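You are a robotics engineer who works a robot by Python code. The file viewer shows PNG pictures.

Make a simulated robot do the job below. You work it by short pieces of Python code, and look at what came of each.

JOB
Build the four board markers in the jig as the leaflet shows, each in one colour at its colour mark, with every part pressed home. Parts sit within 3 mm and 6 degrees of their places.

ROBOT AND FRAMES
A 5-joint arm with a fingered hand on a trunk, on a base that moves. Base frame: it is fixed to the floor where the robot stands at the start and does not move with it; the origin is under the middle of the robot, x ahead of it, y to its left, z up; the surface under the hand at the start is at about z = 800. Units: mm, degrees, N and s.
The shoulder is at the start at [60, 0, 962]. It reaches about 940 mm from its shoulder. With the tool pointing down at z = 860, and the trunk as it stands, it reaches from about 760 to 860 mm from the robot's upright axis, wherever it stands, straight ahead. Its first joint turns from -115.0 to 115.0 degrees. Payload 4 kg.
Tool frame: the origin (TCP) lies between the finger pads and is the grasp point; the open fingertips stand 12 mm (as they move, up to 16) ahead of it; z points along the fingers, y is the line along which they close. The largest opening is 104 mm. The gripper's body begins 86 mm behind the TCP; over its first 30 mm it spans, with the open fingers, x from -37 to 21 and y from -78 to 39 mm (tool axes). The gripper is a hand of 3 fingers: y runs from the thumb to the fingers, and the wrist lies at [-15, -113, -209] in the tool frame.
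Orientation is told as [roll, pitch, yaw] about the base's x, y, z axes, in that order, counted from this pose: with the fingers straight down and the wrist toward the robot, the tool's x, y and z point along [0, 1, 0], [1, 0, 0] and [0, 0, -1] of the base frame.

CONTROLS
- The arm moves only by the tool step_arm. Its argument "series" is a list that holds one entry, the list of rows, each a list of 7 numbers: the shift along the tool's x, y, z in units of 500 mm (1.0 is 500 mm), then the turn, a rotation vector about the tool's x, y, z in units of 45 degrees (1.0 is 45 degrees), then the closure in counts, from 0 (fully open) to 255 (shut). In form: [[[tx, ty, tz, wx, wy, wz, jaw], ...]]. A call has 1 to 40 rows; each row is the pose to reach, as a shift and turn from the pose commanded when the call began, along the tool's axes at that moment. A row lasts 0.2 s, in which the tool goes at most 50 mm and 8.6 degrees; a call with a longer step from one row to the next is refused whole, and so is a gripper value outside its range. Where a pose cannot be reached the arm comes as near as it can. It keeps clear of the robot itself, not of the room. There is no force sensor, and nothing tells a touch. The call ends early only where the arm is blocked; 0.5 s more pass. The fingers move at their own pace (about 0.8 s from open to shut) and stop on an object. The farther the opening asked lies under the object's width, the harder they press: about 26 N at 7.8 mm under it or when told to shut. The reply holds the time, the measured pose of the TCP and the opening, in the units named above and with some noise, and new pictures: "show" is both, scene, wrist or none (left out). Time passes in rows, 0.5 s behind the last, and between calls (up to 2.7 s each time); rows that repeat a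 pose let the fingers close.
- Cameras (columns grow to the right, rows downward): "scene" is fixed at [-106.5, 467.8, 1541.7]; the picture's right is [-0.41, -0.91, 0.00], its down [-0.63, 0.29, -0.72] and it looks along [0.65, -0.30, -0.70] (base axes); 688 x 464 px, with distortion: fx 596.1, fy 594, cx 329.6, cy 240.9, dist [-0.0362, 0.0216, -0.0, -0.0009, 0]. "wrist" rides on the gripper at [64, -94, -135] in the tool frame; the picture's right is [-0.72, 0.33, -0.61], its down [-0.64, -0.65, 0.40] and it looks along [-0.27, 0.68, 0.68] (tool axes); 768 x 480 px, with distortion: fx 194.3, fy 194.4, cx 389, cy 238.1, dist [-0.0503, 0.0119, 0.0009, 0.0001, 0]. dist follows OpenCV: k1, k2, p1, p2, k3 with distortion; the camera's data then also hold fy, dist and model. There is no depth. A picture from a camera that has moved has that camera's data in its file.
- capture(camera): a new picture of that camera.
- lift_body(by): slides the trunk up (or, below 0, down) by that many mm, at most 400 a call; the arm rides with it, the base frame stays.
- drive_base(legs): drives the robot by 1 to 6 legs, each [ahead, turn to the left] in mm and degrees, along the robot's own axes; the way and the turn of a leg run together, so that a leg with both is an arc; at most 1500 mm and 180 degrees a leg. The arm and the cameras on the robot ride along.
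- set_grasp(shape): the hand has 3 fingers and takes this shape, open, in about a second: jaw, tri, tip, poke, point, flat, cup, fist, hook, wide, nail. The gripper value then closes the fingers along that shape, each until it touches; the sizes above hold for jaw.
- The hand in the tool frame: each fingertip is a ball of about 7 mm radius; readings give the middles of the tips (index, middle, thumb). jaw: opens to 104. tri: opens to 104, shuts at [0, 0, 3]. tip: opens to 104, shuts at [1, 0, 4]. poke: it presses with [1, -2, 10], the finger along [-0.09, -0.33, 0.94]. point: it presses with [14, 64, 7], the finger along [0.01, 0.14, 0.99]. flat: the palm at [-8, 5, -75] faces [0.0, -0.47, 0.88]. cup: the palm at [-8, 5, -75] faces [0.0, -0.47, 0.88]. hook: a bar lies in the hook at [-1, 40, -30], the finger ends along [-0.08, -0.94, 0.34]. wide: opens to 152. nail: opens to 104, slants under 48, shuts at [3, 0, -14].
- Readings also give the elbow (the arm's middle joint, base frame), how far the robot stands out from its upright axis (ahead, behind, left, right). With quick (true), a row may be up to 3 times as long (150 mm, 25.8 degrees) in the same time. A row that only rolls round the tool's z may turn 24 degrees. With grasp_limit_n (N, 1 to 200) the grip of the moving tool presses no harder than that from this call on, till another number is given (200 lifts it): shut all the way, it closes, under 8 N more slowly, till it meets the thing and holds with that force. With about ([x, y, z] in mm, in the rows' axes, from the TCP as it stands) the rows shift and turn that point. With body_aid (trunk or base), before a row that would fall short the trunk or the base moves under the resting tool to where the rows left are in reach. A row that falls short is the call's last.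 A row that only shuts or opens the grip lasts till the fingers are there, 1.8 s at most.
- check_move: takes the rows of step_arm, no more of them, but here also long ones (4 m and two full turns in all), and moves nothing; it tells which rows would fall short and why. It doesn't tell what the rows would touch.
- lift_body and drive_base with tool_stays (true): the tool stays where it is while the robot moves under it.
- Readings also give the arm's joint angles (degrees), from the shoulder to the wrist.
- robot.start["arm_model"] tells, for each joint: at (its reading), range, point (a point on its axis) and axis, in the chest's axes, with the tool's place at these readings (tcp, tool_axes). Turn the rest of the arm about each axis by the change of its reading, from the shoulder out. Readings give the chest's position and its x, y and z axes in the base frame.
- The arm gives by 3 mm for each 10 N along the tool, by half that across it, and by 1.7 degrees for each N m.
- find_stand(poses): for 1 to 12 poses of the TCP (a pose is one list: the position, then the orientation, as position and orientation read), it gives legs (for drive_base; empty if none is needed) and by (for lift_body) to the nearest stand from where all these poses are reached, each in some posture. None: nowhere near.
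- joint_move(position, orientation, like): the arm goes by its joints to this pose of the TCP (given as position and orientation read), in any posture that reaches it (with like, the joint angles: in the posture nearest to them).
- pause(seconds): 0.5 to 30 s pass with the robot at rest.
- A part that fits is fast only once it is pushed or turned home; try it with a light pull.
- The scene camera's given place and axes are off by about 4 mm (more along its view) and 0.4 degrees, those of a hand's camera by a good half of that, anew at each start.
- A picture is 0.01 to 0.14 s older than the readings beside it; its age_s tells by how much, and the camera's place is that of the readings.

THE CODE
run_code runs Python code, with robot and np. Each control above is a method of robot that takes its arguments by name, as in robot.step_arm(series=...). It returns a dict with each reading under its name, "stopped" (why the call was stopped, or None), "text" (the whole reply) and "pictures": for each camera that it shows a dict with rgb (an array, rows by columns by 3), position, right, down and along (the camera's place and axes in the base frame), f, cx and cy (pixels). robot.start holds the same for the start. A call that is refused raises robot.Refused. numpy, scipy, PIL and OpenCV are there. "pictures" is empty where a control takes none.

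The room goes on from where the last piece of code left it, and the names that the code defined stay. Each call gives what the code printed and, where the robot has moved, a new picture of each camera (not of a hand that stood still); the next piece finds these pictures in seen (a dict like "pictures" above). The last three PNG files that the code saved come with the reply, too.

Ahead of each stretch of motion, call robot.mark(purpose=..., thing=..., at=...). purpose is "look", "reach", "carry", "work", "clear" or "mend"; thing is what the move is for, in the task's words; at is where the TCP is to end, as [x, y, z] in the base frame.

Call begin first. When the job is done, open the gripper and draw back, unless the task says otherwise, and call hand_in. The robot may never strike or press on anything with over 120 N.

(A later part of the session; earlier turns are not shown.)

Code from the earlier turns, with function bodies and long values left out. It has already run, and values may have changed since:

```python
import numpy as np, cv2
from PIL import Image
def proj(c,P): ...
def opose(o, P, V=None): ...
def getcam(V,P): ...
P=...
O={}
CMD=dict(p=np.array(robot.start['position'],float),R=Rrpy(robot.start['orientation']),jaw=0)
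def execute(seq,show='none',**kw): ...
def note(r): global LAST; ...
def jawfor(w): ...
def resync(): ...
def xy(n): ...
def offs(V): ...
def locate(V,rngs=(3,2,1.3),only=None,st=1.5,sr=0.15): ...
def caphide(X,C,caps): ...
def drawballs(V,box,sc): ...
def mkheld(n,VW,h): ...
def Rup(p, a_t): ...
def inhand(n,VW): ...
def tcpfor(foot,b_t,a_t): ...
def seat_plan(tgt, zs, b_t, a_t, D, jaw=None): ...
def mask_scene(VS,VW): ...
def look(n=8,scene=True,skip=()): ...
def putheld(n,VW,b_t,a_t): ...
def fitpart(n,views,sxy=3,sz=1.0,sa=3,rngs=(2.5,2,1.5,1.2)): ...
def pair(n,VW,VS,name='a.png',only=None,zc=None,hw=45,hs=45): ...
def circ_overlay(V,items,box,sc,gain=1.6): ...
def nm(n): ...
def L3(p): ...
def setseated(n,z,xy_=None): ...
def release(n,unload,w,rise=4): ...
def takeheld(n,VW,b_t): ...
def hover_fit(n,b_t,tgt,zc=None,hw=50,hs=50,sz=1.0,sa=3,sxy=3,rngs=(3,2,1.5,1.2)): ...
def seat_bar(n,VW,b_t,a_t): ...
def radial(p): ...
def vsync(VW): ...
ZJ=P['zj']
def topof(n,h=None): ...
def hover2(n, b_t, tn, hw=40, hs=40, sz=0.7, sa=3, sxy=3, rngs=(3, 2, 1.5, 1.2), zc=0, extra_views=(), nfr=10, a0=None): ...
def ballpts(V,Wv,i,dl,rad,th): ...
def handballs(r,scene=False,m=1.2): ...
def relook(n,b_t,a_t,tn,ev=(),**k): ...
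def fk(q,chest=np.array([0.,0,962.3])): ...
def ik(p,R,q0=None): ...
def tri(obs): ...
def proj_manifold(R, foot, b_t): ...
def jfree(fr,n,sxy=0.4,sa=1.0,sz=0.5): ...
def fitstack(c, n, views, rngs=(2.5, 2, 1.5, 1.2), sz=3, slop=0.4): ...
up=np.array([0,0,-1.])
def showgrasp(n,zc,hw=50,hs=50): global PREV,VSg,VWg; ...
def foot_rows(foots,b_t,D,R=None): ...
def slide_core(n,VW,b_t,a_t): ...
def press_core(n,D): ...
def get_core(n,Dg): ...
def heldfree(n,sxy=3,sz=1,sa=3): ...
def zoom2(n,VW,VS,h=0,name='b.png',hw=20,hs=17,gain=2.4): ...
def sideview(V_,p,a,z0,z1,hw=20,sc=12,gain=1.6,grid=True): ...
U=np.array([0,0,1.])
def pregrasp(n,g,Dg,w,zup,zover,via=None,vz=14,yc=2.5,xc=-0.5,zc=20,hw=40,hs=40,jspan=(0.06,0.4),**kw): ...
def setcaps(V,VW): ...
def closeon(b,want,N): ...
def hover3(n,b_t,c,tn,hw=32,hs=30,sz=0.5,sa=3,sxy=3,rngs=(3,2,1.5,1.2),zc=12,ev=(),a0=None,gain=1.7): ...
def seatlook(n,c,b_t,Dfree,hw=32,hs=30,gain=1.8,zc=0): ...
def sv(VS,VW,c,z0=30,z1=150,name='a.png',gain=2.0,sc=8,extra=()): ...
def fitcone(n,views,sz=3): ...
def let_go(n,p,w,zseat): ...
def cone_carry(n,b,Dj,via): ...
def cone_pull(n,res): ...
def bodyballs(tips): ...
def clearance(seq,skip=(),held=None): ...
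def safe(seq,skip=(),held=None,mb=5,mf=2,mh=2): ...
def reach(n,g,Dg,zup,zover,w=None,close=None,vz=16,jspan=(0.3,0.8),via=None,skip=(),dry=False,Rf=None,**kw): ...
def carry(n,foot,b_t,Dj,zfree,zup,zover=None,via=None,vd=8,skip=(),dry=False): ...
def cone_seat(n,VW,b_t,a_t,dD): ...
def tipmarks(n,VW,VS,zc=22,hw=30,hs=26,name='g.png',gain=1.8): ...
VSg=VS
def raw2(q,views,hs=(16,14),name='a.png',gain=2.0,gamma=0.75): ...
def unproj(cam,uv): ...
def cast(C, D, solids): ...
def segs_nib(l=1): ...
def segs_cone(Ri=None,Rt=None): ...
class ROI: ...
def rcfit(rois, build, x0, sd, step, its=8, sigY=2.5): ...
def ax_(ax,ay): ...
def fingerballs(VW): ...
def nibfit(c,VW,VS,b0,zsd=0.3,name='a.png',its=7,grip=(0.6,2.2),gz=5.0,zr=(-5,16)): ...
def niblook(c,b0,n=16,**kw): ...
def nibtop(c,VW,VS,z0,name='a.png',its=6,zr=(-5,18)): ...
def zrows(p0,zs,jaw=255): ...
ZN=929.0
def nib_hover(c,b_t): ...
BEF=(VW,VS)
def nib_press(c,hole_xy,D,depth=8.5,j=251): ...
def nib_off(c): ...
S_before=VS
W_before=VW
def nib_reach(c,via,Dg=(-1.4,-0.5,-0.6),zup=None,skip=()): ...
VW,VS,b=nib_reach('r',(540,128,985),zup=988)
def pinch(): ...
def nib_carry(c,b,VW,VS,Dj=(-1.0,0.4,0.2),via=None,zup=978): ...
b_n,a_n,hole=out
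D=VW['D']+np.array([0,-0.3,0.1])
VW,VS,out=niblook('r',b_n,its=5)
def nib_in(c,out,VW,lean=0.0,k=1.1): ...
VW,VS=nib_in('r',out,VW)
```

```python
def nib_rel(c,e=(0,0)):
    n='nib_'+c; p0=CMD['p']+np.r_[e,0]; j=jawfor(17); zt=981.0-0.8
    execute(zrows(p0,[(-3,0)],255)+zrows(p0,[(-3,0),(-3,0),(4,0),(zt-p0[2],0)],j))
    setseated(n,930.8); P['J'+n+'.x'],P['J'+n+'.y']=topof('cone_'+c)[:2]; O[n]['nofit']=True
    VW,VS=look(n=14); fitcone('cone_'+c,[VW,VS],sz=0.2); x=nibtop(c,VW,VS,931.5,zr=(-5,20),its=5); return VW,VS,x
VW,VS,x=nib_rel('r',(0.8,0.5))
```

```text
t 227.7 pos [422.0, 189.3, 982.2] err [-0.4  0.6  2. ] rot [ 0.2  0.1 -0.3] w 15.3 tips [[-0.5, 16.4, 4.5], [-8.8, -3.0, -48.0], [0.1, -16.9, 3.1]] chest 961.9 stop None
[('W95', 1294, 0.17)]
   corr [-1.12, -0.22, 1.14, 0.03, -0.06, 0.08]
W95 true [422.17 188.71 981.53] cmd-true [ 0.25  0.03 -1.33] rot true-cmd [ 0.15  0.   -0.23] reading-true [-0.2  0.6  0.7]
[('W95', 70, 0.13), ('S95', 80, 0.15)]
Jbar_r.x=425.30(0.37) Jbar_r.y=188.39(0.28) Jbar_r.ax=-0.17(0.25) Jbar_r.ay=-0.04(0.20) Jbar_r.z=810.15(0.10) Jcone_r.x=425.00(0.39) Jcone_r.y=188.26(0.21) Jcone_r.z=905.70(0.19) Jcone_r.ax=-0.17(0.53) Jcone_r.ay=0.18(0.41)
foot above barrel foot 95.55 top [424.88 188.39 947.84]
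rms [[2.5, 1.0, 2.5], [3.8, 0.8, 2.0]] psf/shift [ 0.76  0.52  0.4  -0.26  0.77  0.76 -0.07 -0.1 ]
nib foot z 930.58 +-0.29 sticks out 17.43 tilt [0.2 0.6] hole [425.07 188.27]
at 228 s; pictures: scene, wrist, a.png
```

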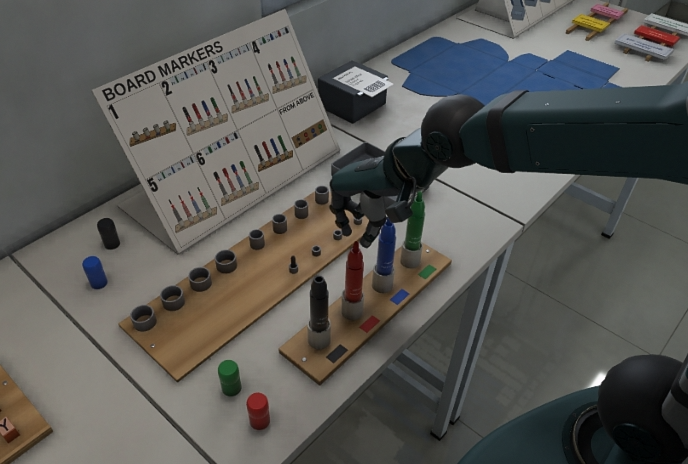

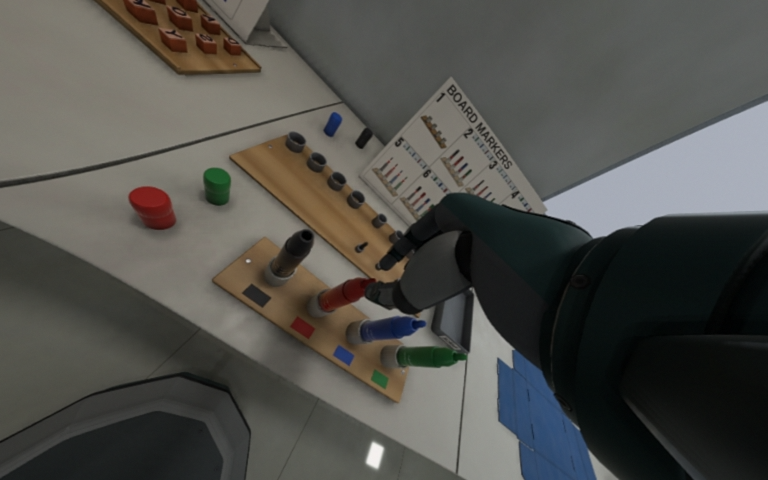

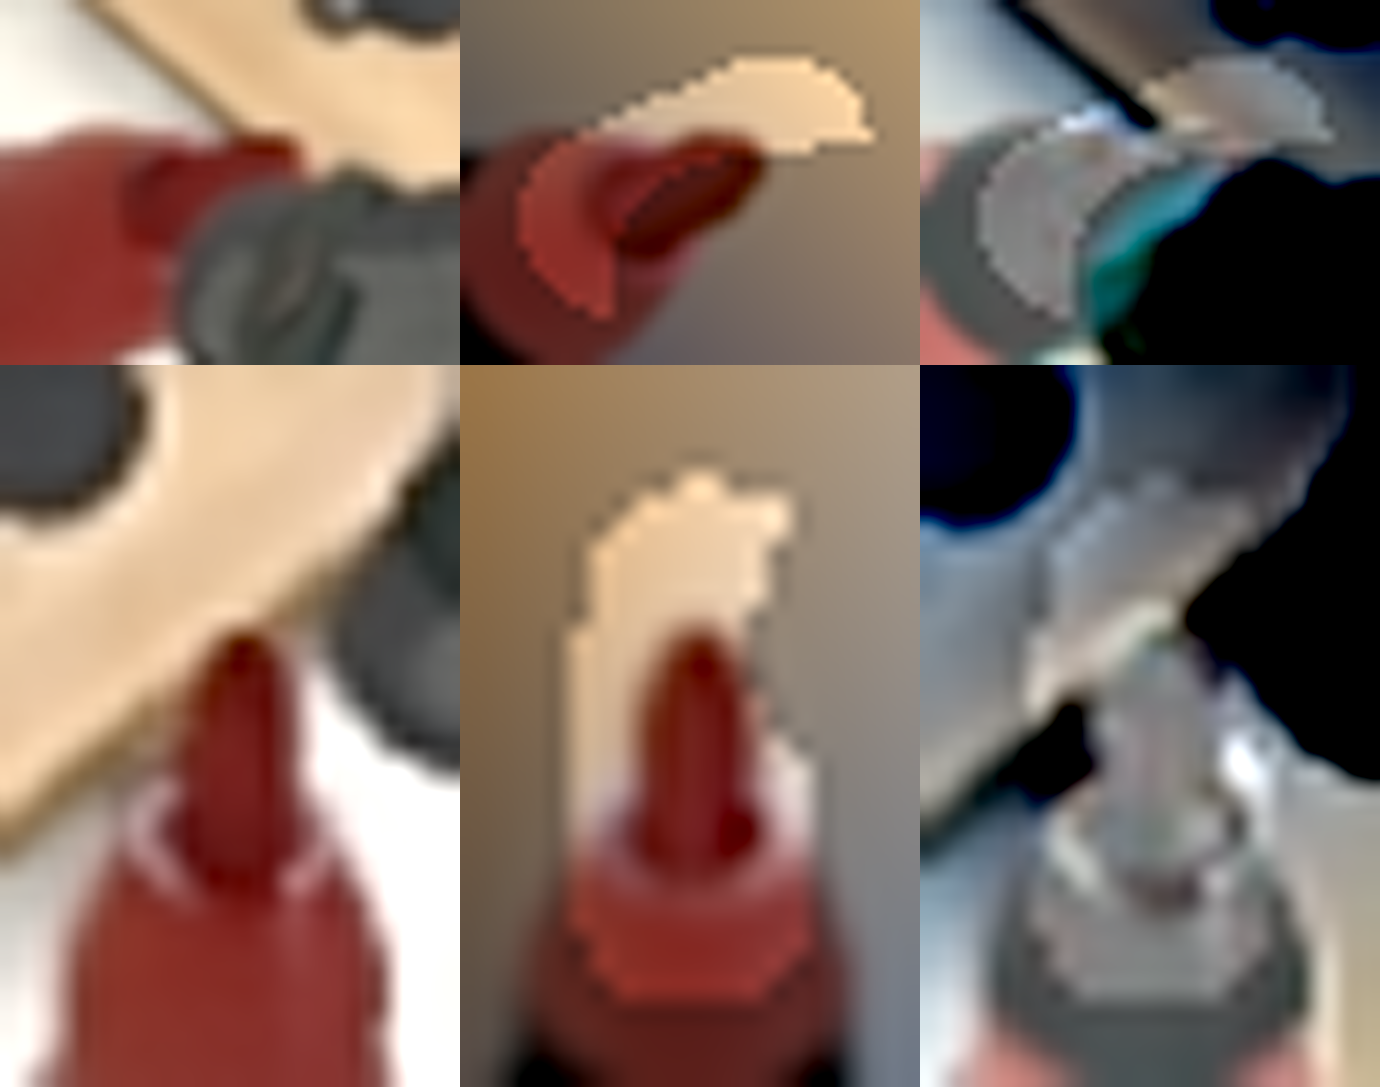

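```python
def nib_press(c,hole_xy,D,depth=8.8,j=251):
    tip=np.r_[hole_xy,ZN+P['nib.H']+P['nib.Rt']]; q=tcpfor(tip,np.array([0.5,1.8,8.2]),up)+D; h=CMD['p'][2]-q[2]
    robot.mark(purpose='work',thing=nm('nib_'+c),at=L3(q))
    execute(zrows(q,[(max(h-1.5,7.5),0),(6,0),(2.5,0),(-1.5,-0.1),(-5,-0.4),(-depth,-0.7)],j),grasp_limit_n=200)
    VW,VS=look(n=8); print('deflection',(D-VW['D']).round(2),'tcp above home tip %.1f'%(VW['_pt'][2]-tip[2])); tipmarks('nib_'+c,VW,VS,zc=32); return VW,VS
def nib_off(c):
    p0=CMD['p'].copy(); j=jawfor(20); robot.mark(purpose='clear',thing=nm('nib_'+c),at=L3(p0+[0,0,24]))
    execute(zrows(p0,[(6,0.5),(12,0.7)],CMD['jaw'])+zrows(p0,[(19,0.7),(24,0.7)],j))
    VW,VS=look(n=16); fitcone('cone_'+c,[VW,VS],sz=0.2); x=nibtop(c,VW,VS,929.5,zr=(-5,20),its=5); P['Jnib_%s.z'%c]=x[0]; return VW,VS,x
VW,VS=nib_press('r',x[3:5],np.array([0.0,0.3,-1.2]))
VW,VS,x=nib_off('r')
```

```text
t 229.2 pos [425.0, 186.9, 971.7] err [ 2.  -0.1  9.8] rot [ 0.2 -0.4 -0.1] w 0.1 tips [[1.5, 1.1, 3.7], [-9.8, -3.8, -49.6], [-0.8, -5.7, 3.0]] chest 962.6 stop None
[('W96', 1364, 0.19)]
   corr [-1.09, -0.28, 0.86, -0.0, 0.03, 0.1]
W96 true [424.56 187.22 971.4 ] cmd-true [-1.52 -0.19 -9.52] rot true-cmd [ 0.21 -0.5  -0.13] reading-true [ 0.4 -0.3  0.3]
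deflection [1.52 0.49 8.32] tcp above home tip 7.7
t 230.5 pos [423.9, 187.9, 986.7] err [0.2 0.5 0.8] rot [ 0.1  0.  -0.2] w 18.6 tips [[0.3, 17.1, 3.7], [-8.7, -3.9, -47.5], [-0.6, -17.9, 2.6]] chest 961.8 stop None
[('W97', 1315, 0.17)]
   corr [-0.76, 0.07, 0.59, 0.14, -0.04, -0.07]
W97 true [424.03 187.41 986.89] cmd-true [-0.37 -0.05 -1.01] rot true-cmd [ 0.03 -0.05 -0.06] reading-true [-0.1  0.5 -0.2]
[('W97', 76, 0.13), ('S97', 79, 0.13)]
Jbar_r.x=425.27(0.36) Jbar_r.y=188.38(0.28) Jbar_r.ax=-0.19(0.24) Jbar_r.ay=-0.04(0.19) Jbar_r.z=810.15(0.10) Jcone_r.x=424.93(0.36) Jcone_r.y=188.25(0.20) Jcone_r.z=905.71(0.19) Jcone_r.ax=-0.14(0.51) Jcone_r.ay=0.19(0.38)
foot above barrel foot 95.56 top [424.83 188.39 947.85]
rms [[2.7, 1.0, 2.6], [3.9, 1.0, 2.4]] psf/shift [ 0.91  0.1  -0.31 -0.19  0.65  0.02  0.1   0.13]
nib foot z 930.95 +-0.26 sticks out 17.79 tilt [-0.6  1.1] hole [424.71 188.34]
at 230 s; pictures: scene, wrist, g.png, a.png
```

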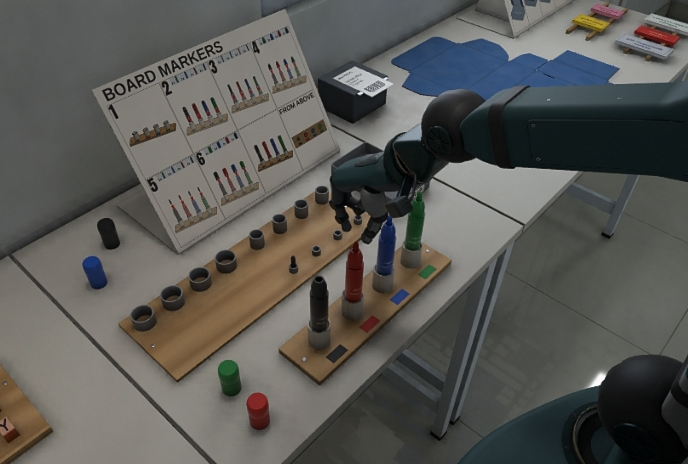

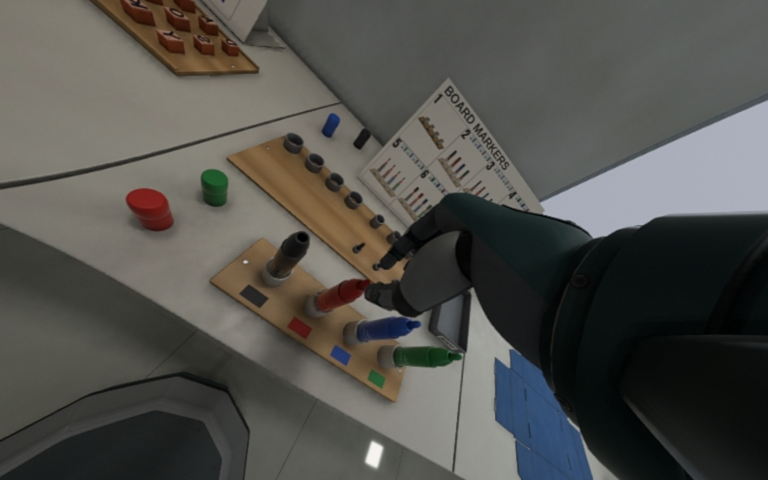

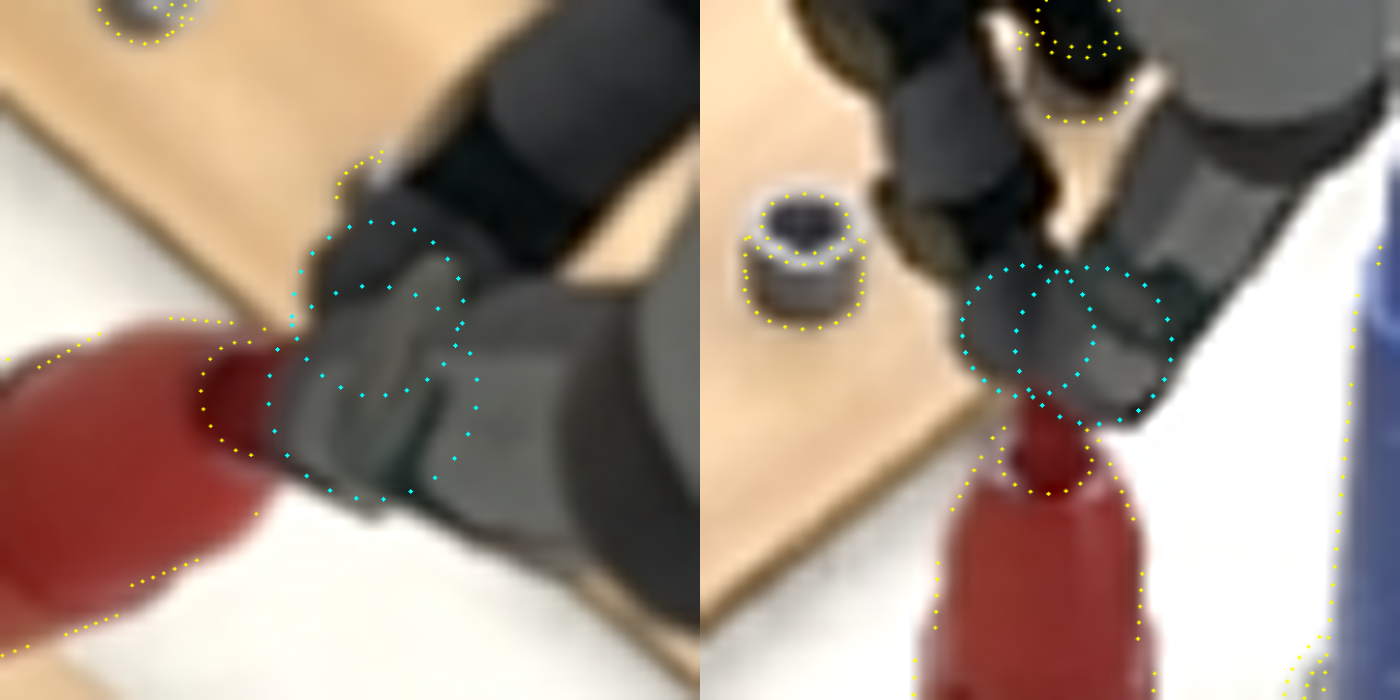

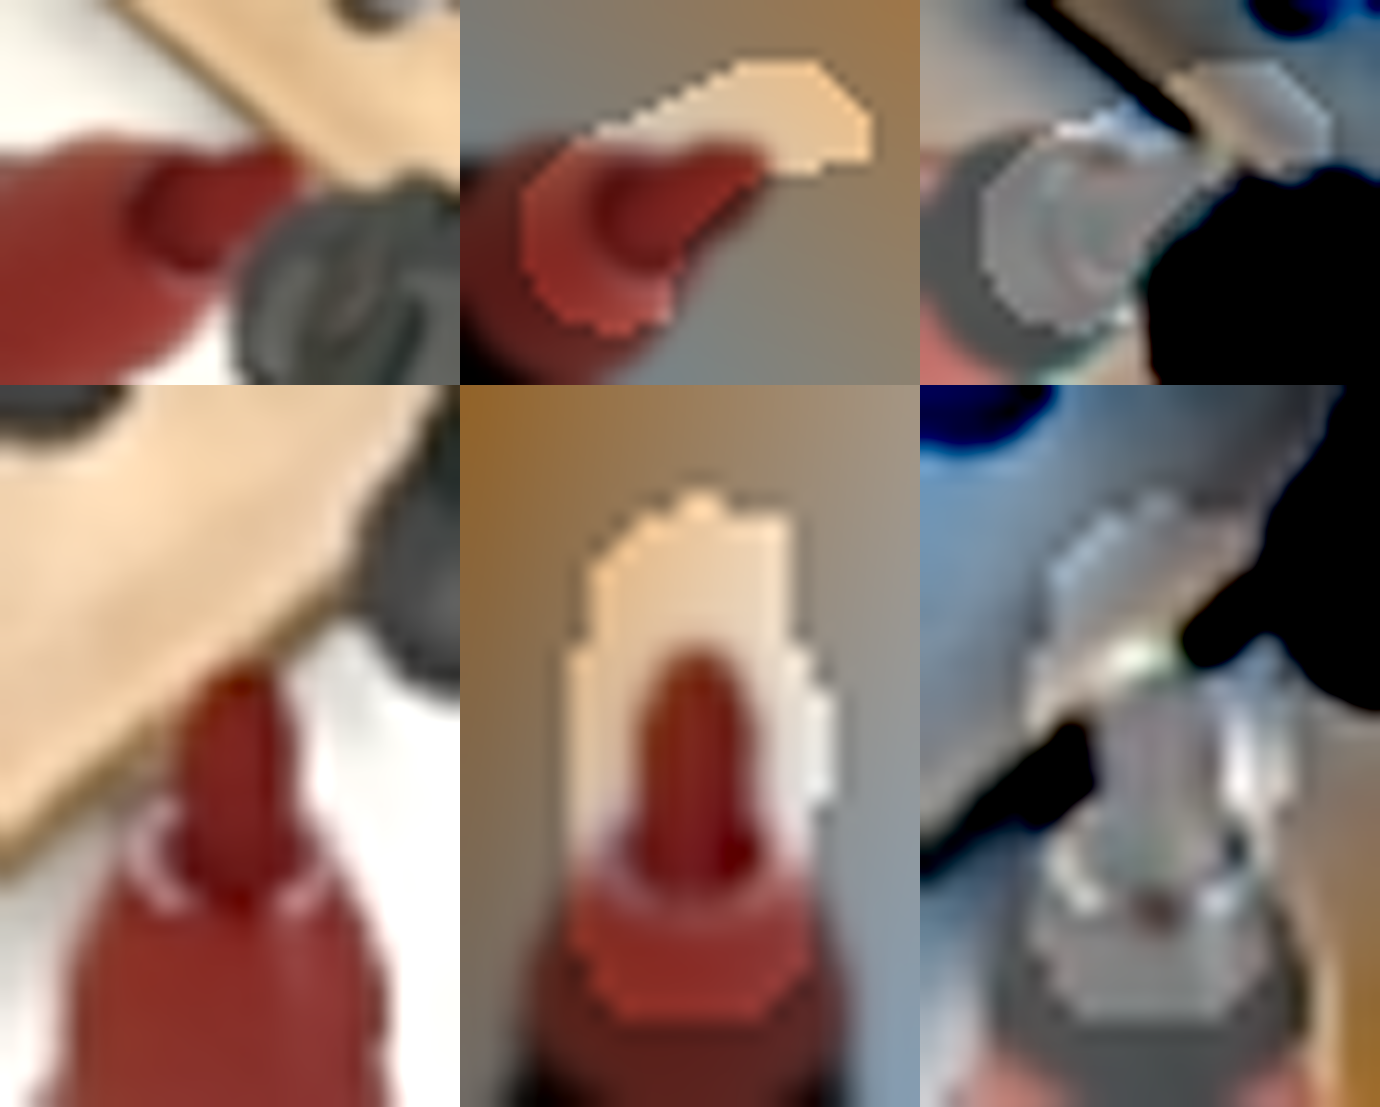

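```python
bg=np.asarray(VSg['cam']['rgb'],float); cur=np.asarray(VS['cam']['rgb'],float)
u=np.round(proj(getcam(VS,P),topof('cone_r')+[0,0,10])[0]).astype(int); print(u)
np.set_printoptions(linewidth=200)
sl=(slice(u[1]-8,u[1]+10),slice(u[0]-6,u[0]+7))
print((cur[sl][...,0]-cur[sl][...,1]*1.25).round().astype(int))
print((bg[sl][...,0]-bg[sl][...,1]*1.25).round().astype(int))
for z in (929,930.8):
    print(z,proj(getcam(VS,P),np.r_[topof('cone_r')[:2],z+32.13])[0]-[u[0]-6,u[1]-8],'ball radius px',2.56*596/np.linalg.norm(topof('cone_r')-getcam(VS,P)['position']))
ims=[sideview(VS,np.r_[topof('cone_r')[:2],ZJ],U,125,165,hw=14,sc=14,gain=1.7),sideview(VW,np.r_[topof('cone_r')[:2],ZJ],U,125,165,hw=14,sc=14,gain=1.7),
     sideview(S_before,np.r_[455.3,118.85,ZJ],U,125,165,hw=14,sc=14,gain=1.7),sideview(W_before,np.r_[455.3,118.85,ZJ],U,125,165,hw=14,sc=14,gain=1.7)]
ims2=[sideview(BEF[1],np.r_[454.9,119.4,ZJ],U,125,165,hw=14,sc=14,gain=1.7),sideview(BEF[0],np.r_[454.9,119.4,ZJ],U,125,165,hw=14,sc=14,gain=1.7),
      sideview(VW,np.r_[topof('cone_b')[:2],ZJ],U,125,165,hw=14,sc=14,gain=1.7),sideview(VW,np.r_[topof('cone_g')[:2],ZJ],U,125,165,hw=14,sc=14,gain=1.7)]
Image.fromarray(np.vstack([np.hstack(ims),np.hstack(ims2)])).save('a.png')
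```

```text
[355 245]
[[ -5  -4  -3  -2  -2  -2  -2  -2  -4  -5  -5  -3   0]
 [ -3  -2  -1  -1  -1  -1  -2  -3  -5  -2   1   0  -2]
 [ -1   0   0   0   0  -1  -2  -3  -1   3   3  -2  -4]
 [ -1   1   1   1   0  -1   0   2   6   4  -6 -19 -19]
 [  0   0   0  -1  -1   4  13  16  10  -3 -17 -26 -28]
 [ -1   0  -1   0   6  23  32  30  17  -9 -22 -27 -29]
 [ -2  -2  -1   6  19  33  38  36  26  -2 -22 -27 -29]
 [ -4  -2   6  12  27  38  41  39  31   8 -21 -29 -30]
 [ -2   4   8  14  29  39  41  40  34  12 -22 -30 -32]
 [  4   5   5  14  30  39  41  40  34  12 -23 -31 -33]
 [  5   3   6  15  30  39  41  40  35  14 -21 -30 -33]
 [ -1   2   5  10  28  37  40  40  35  18  -9 -26 -31]
 [ -6   1   4  17  31  36  39  39  37  27   6 -17 -30]
 [ -6   6   8  21  31  35  37  38  37  31  16  -7 -25]
 [  1  18  18  20  30  35  37  37  37  30  19  10 -15]
 [ 13  30  32  24  29  36  40  40  34  25  27  25  -2]
 [ 23  36  40  39  39  41  43  43  37  34  38  34  16]
 [ 30  40  43  43  43  44  46  44  41  39  41  39  24]]
[[ -2   0   1   1   2   2   2   2   0   0   0   1   3]
 [ -1   1   2   2   2   2   1   0  -1   1   3   3   0]
 [  1   2   3   3   2   2   0   0   0   3   3  -2 -10]
 [  2   3   3   3   2   0   0   1   4   3  -4 -14 -18]
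 [  2   3   3   2   0   0   1   3   1  -5 -15 -21 -21]
 [  3   3   2   0   0   1   2  -1  -9 -16 -19 -22 -23]
 [  1   0   1   1   3   1  -4 -12 -19 -20 -21 -23 -24]
 [  0   0   4   3   1  -5 -12 -18 -21 -22 -23 -24 -25]
 [  0   3   4   1  -5 -10 -14 -16 -19 -22 -23 -25 -27]
 [  4   6   5   3   0  -2  -5  -7  -9 -16 -21 -25 -27]
 [  5   7  13  14  11  11  12  11   7  -1 -12 -21 -26]
 [  2  12  20  22  29  30  31  29  24  17   3 -13 -23]
 [  1  17  26  36  39  30  25  29  36  34  18  -2 -20]
 [  4  25  32  43  33  27  24  27  31  41  30  10 -15]
 [ 12  39  39  41  39  25  22  25  38  42  35  25  -5]
 [ 24  47  51  40  36  37  37  38  35  38  43  38   6]
 [ 34  52  58  56  47  37  34  35  38  47  51  42  16]
 [ 42  55  58  59  58  56  54  53  51  50  50  45  28]]
929 [6.5667291  6.05489735] ball radius px 1.8153078190457634
930.8 [6.61703108 5.13534959] ball radius px 1.8153078190457634
at 230 s; pictures: a.png
```

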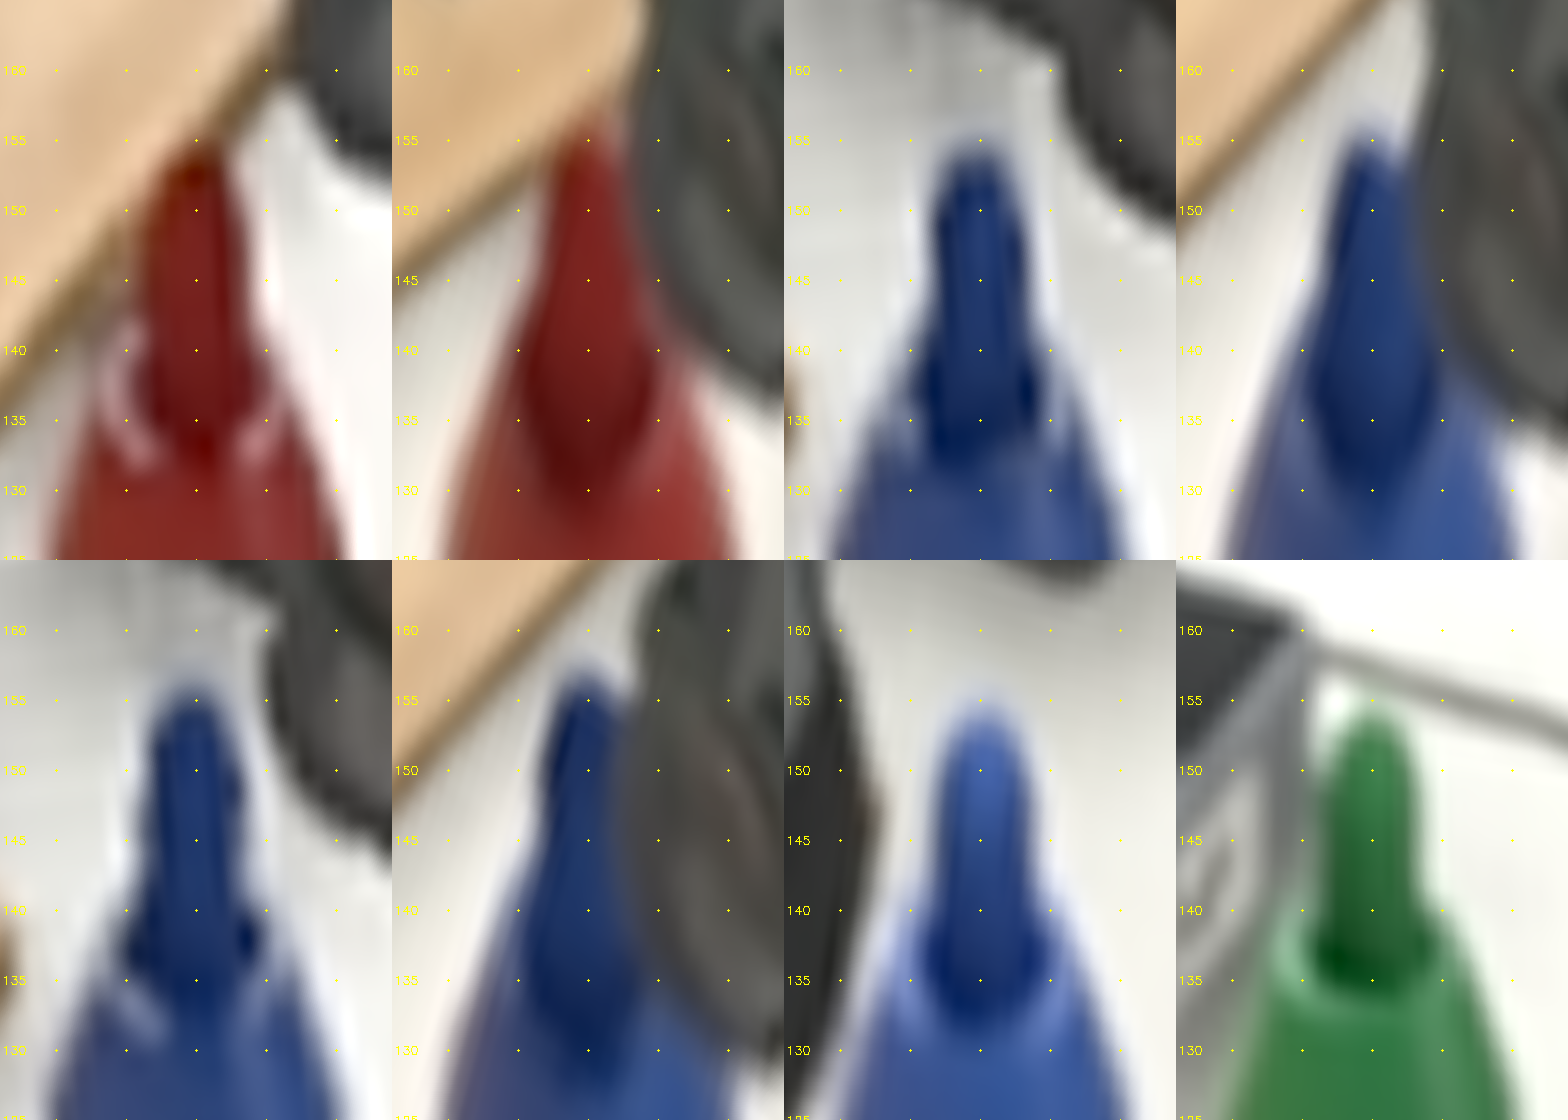

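```python
P['Jnib_r.z']=ZN
VW,VS,b=nib_reach('k',(505,215,985),Dg=(-1.0,-0.7,-0.6))
```

```text
clear {'fingers': (9.3, 'nib_r', [444.0, 194.0, 985.0]), 'body': (15.7, 'cone_k', [546.0, 236.0, 837.0])}
t 232.6 pos [544.5, 236.6, 837.6] err [-1.1  0.1  1. ] rot [ 0.2 -0.  -0.2] w 20.8 tips [[-0.5, 16.3, 3.6], [-8.7, -3.9, -47.5], [-0.6, -17.9, 2.6]] chest 961.8 stop None
[('W98', 1265, 0.16)]
   corr [-1.47, -0.26, -0.06, 0.01, -0.05, 0.04]
W98 true [545.19 236.8  837.96] cmd-true [ 0.44 -0.3  -1.35] rot true-cmd [ 0.12 -0.11 -0.17] reading-true [-0.7 -0.2 -0.4]
in hand [ 0.27  3.28 31.75]
at 233 s; pictures: scene, wrist, g.png
```

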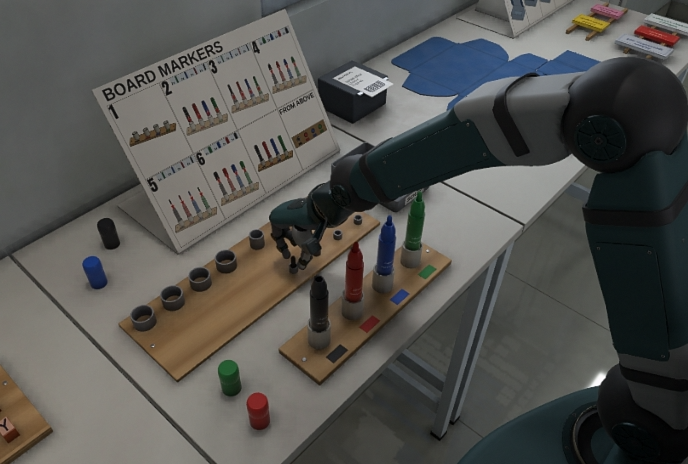

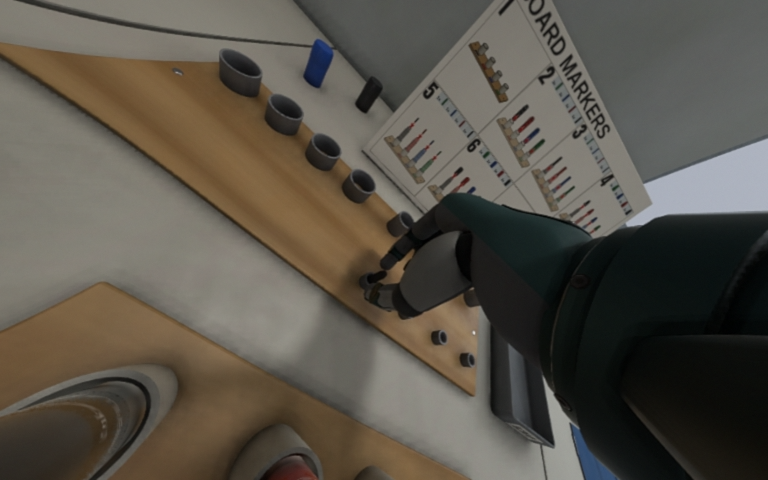

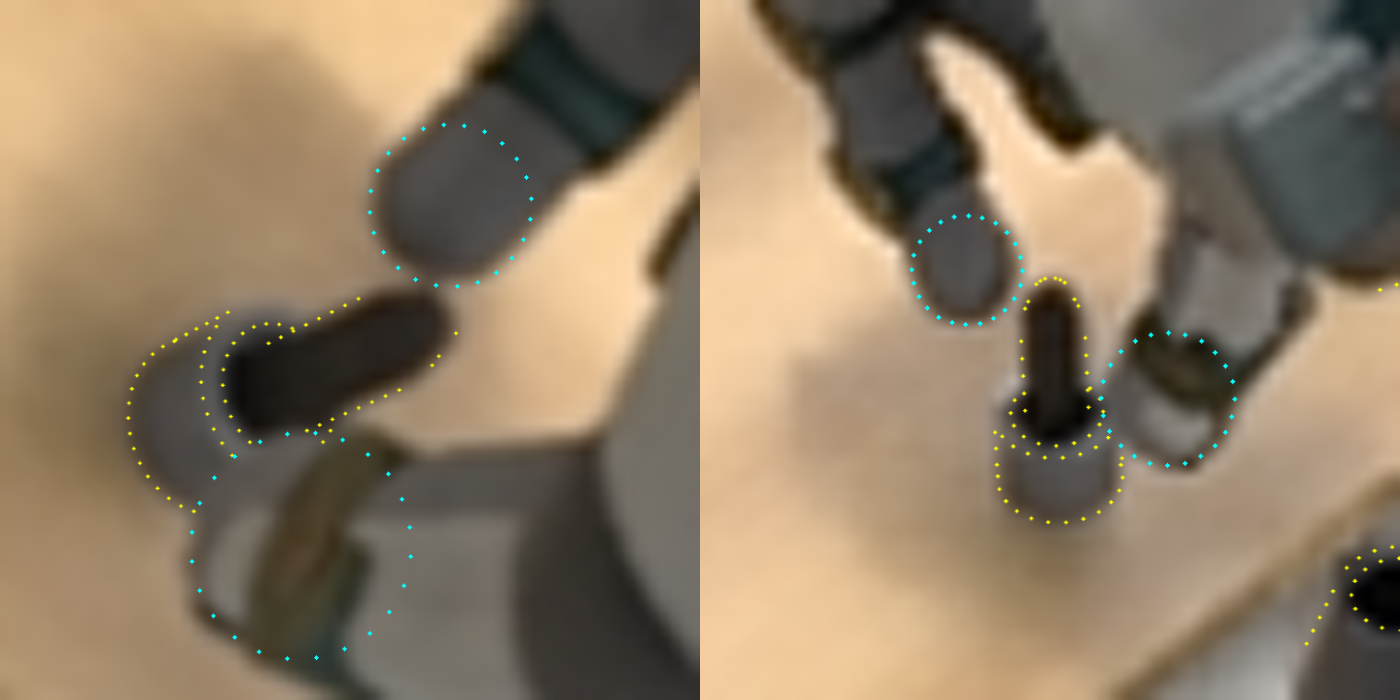

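```python
fitcone('cone_k',[VS],sz=0.2)
r=closeon(b,np.array([b[0],2.0,31.0]),4); assert 16.5<pinch()<24
VW,VS=look(n=8,skip=['nib_k']); b=VW['cR'].T@(opose(O['nib_k'],P)[0]-VW['_pt']); print(b.round(2))
b_t=np.array([b[0]*0.5,1.2,b[2]+0.15]); t=topof('cone_k'); t[:2]=(t[:2]+xy('cup_k'))/2
carry('nib_k',t+[0,0,2.8],b_t,np.array([-0.5,1.0,-0.6]),14,980,995,vd=6)
VW,VS,out=nib_hover('k',b_t)
ims=[sideview(VW,np.r_[topof('cone_'+c)[:2],ZJ],U,125,165,hw=14,sc=14,gain=1.7) for c in 'rbg']
Image.fromarray(np.hstack(ims)).save('g.png')
```

```text
[('S98', 92, 0.12)]
Jbar_k.x=395.62(0.38) Jbar_k.y=257.69(0.31) Jbar_k.ax=-0.25(0.25) Jbar_k.ay=-0.05(0.21) Jbar_k.z=810.15(0.10) Jcone_k.x=395.18(0.42) Jcone_k.y=257.57(0.27) Jcone_k.z=905.61(0.20) Jcone_k.ax=-0.27(0.52) Jcone_k.ay=-0.09(0.47)
foot above barrel foot 95.46 top [394.98 257.5  947.74]
t 234.1 pos [547.6, 236.9, 837.4] err [ 0.8 -0.1  1.5] rot [ 0.1 -0.1 -0.3] w 5.5 tips [[1.3, 8.8, 4.2], [-8.9, -4.8, -51.2], [-0.3, -9.8, 3.5]] chest 961.8 stop None
[('W99', 1199, 0.15)]
   corr [-2.02, -0.08, -0.88, 0.04, -0.05, -0.01]
W99 true [546.21 236.57 836.6 ] cmd-true [ 0.59  0.45 -0.73] rot true-cmd [ 0.11 -0.13 -0.19] reading-true [1.4 0.3 0.8]
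[ 0.89  2.45 30.38]
clear {'fingers': (20.3, 'cone_k', [394.0, 258.0, 980.0]), 'body': (15.8, 'cone_k', [547.0, 237.0, 836.0]), 'held': (2.2, 'cone_k', [394.0, 258.0, 980.0])}
t 236.7 pos [394.1, 257.6, 984.1] err [0.  0.1 3.6] rot [ 0.  -0.2  0.1] w 5.1 tips [[1.2, 7.9, 4.5], [-8.8, -4.5, -54.4], [-0.3, -9.8, 3.5]] chest 961.8 stop None
[('W100', 1165, 0.18)]
   corr [-0.41, -0.19, 0.18, 0.04, -0.06, 0.05]
W100 true [394.28 257.2  982.7 ] cmd-true [-0.21  0.31 -2.23] rot true-cmd [-0.05 -0.25  0.13] reading-true [-0.2  0.4  1.4]
[('W100', 81, 0.11), ('S100', 87, 0.1)]
Jbar_k.x=395.63(0.36) Jbar_k.y=257.64(0.26) Jbar_k.ax=-0.15(0.23) Jbar_k.ay=-0.04(0.19) Jbar_k.z=810.15(0.10) Jcone_k.x=395.35(0.34) Jcone_k.y=257.52(0.18) Jcone_k.z=905.62(0.19) Jcone_k.ax=-0.15(0.50) Jcone_k.ay=0.10(0.37)
foot above barrel foot 95.47 top [395.24 257.59 947.76]
[370 281]
[318 272]
rms [[2.3, 0.6, 1.6], [3.0, 0.5, 1.7]] psf/shift [ 0.77 -0.24 -0.13  0.23  0.48 -0.    0.24  0.07]
foot-hole [ 0.11 -0.02] +- [0.23 0.1 ] gap 4.60 hole [394.88 257.64] Ri,Rt [5.02 6.76] in hand [-0.07  0.82 30.35] tilt [1.8 0.8] grip pt [0.72 1.17 5.  ]
at 237 s; pictures: scene, wrist, b.png, a.png, g.png
```

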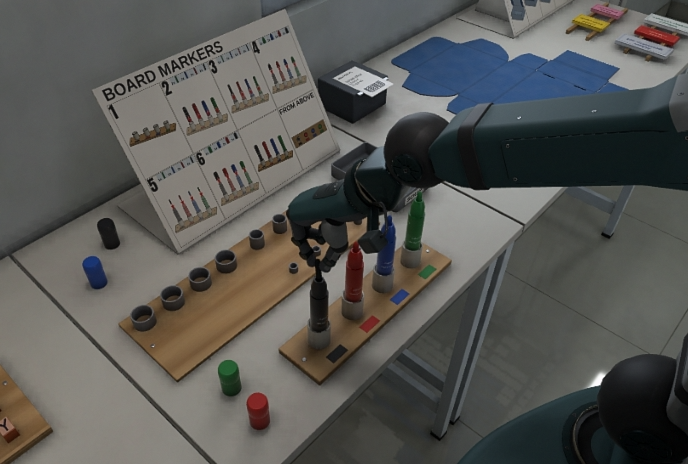

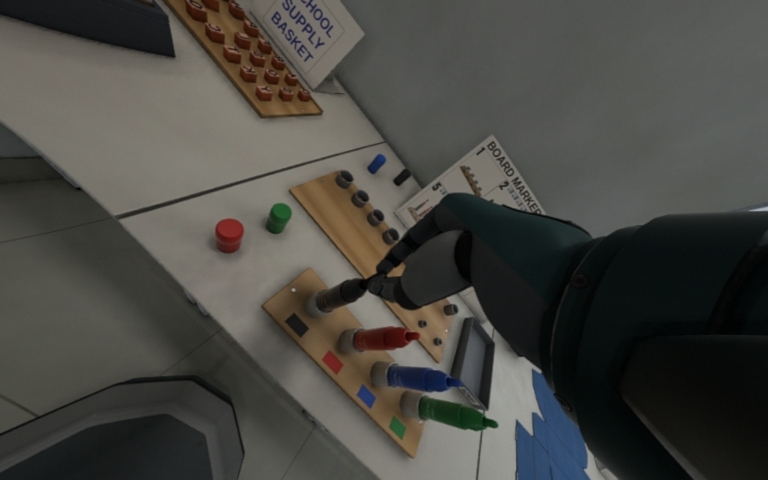

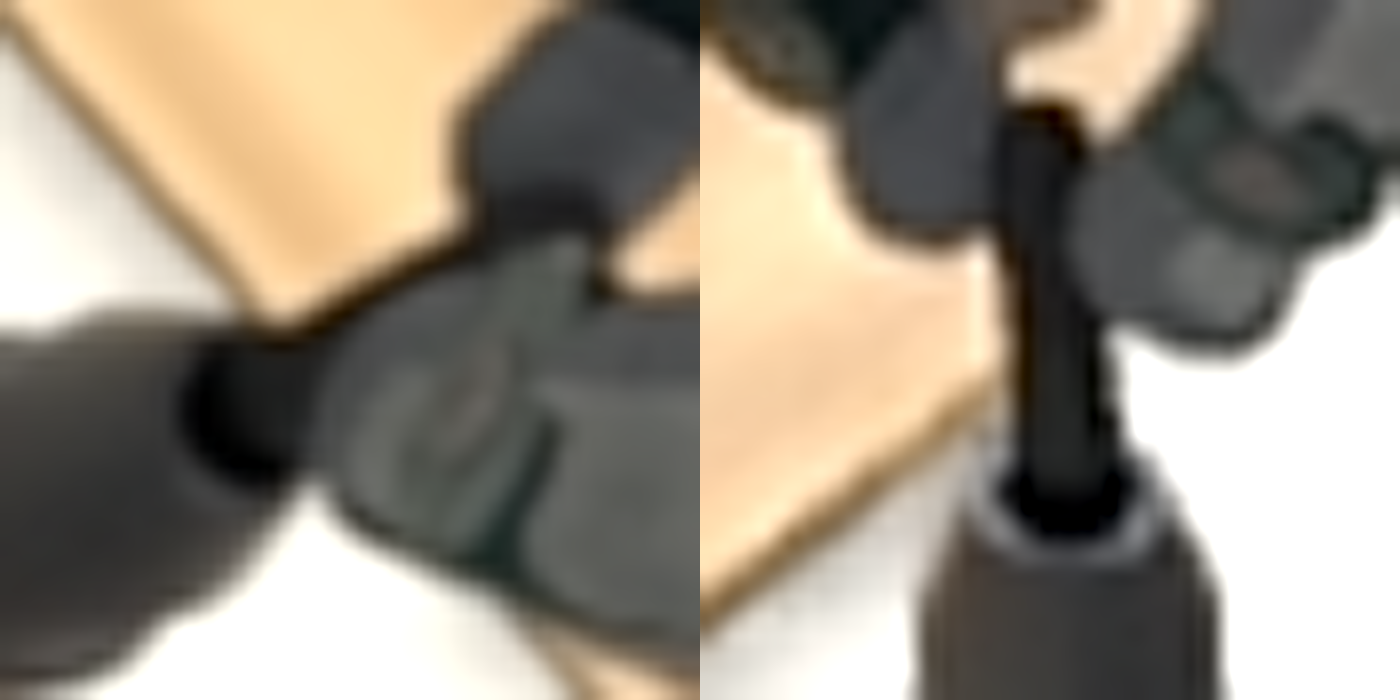

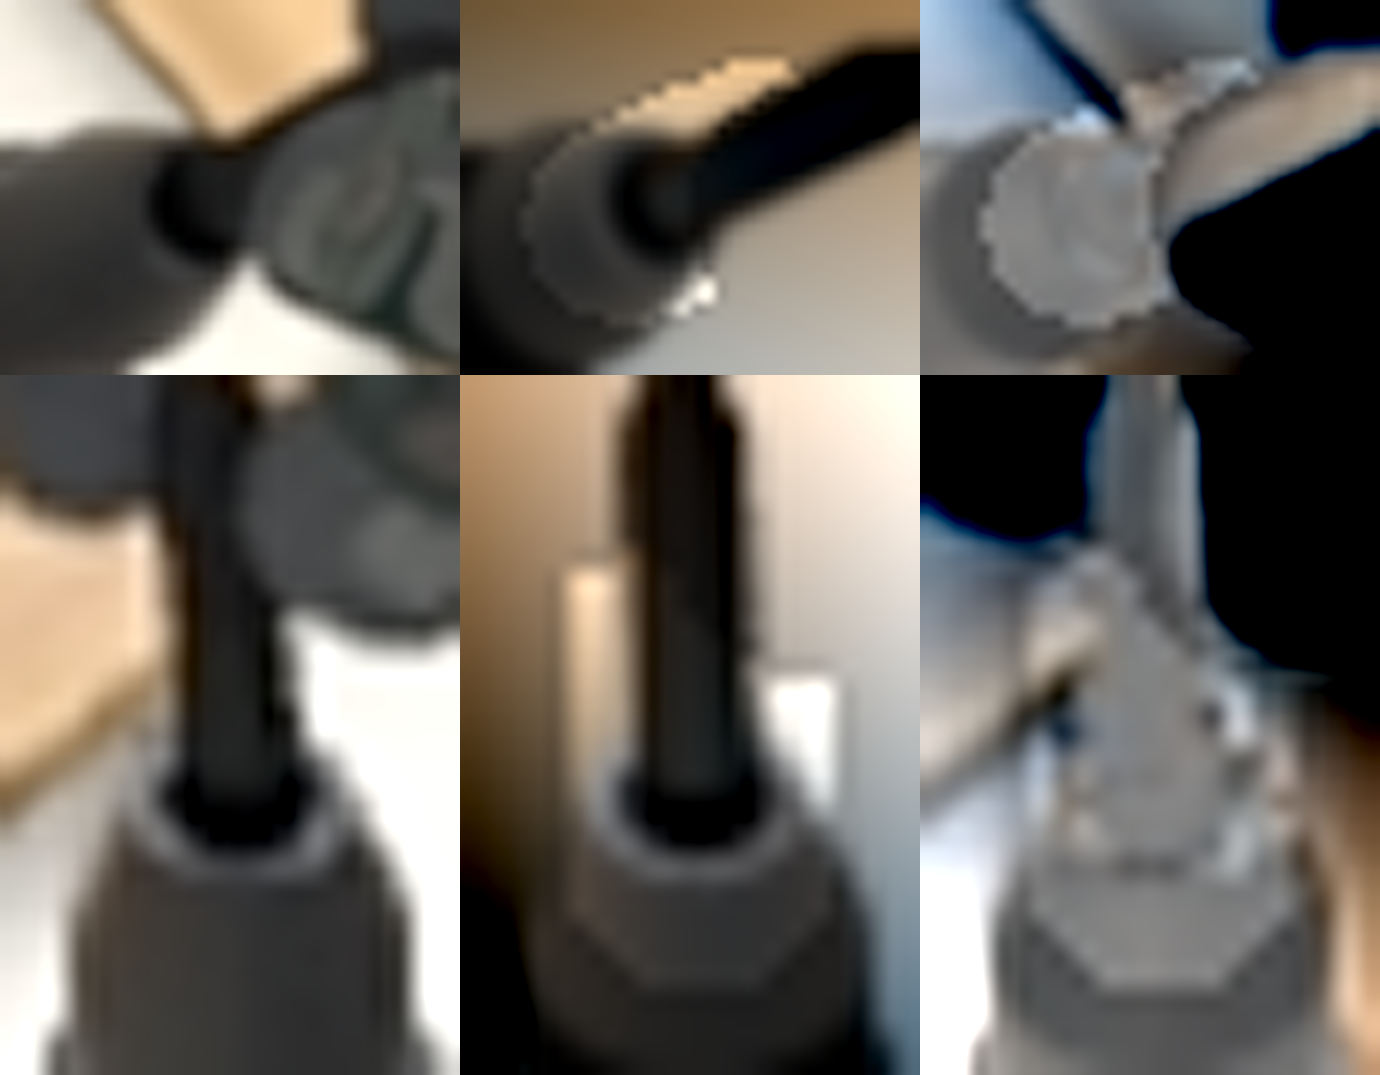

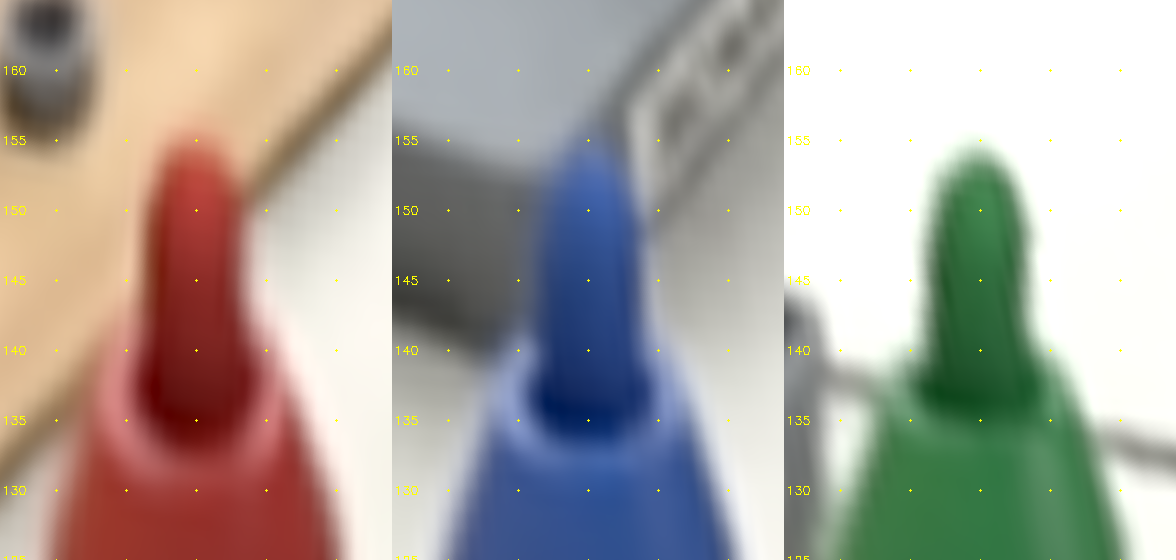

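```python
VW,VS=nib_in('k',out,VW,lean=0.0,k=1.0)
```

```text
t 237.8 pos [395.1, 257.9, 966.9] err [1.1 0.4 1.5] rot [-0.  -0.1  0.1] w 4.2 tips [[1.2, 7.9, 4.5], [-8.1, -3.6, -54.8], [0.6, -10.1, 2.8]] chest 961.8 stop None
[('W101', 1188, 0.21)]
   corr [-0.44, -1.98, 0.97, 0.03, -0.04, 0.06]
W101 true [394.55 257.23 966.32] cmd-true [-0.58  0.29 -0.94] rot true-cmd [-0.03 -0.14  0.11] reading-true [0.6 0.7 0.6]
deflection [ 0.38  0.02 -1.29] foot by hand 935.9712358751867
[378 278]
[318 274]
at 238 s; pictures: scene, wrist, a.png
```

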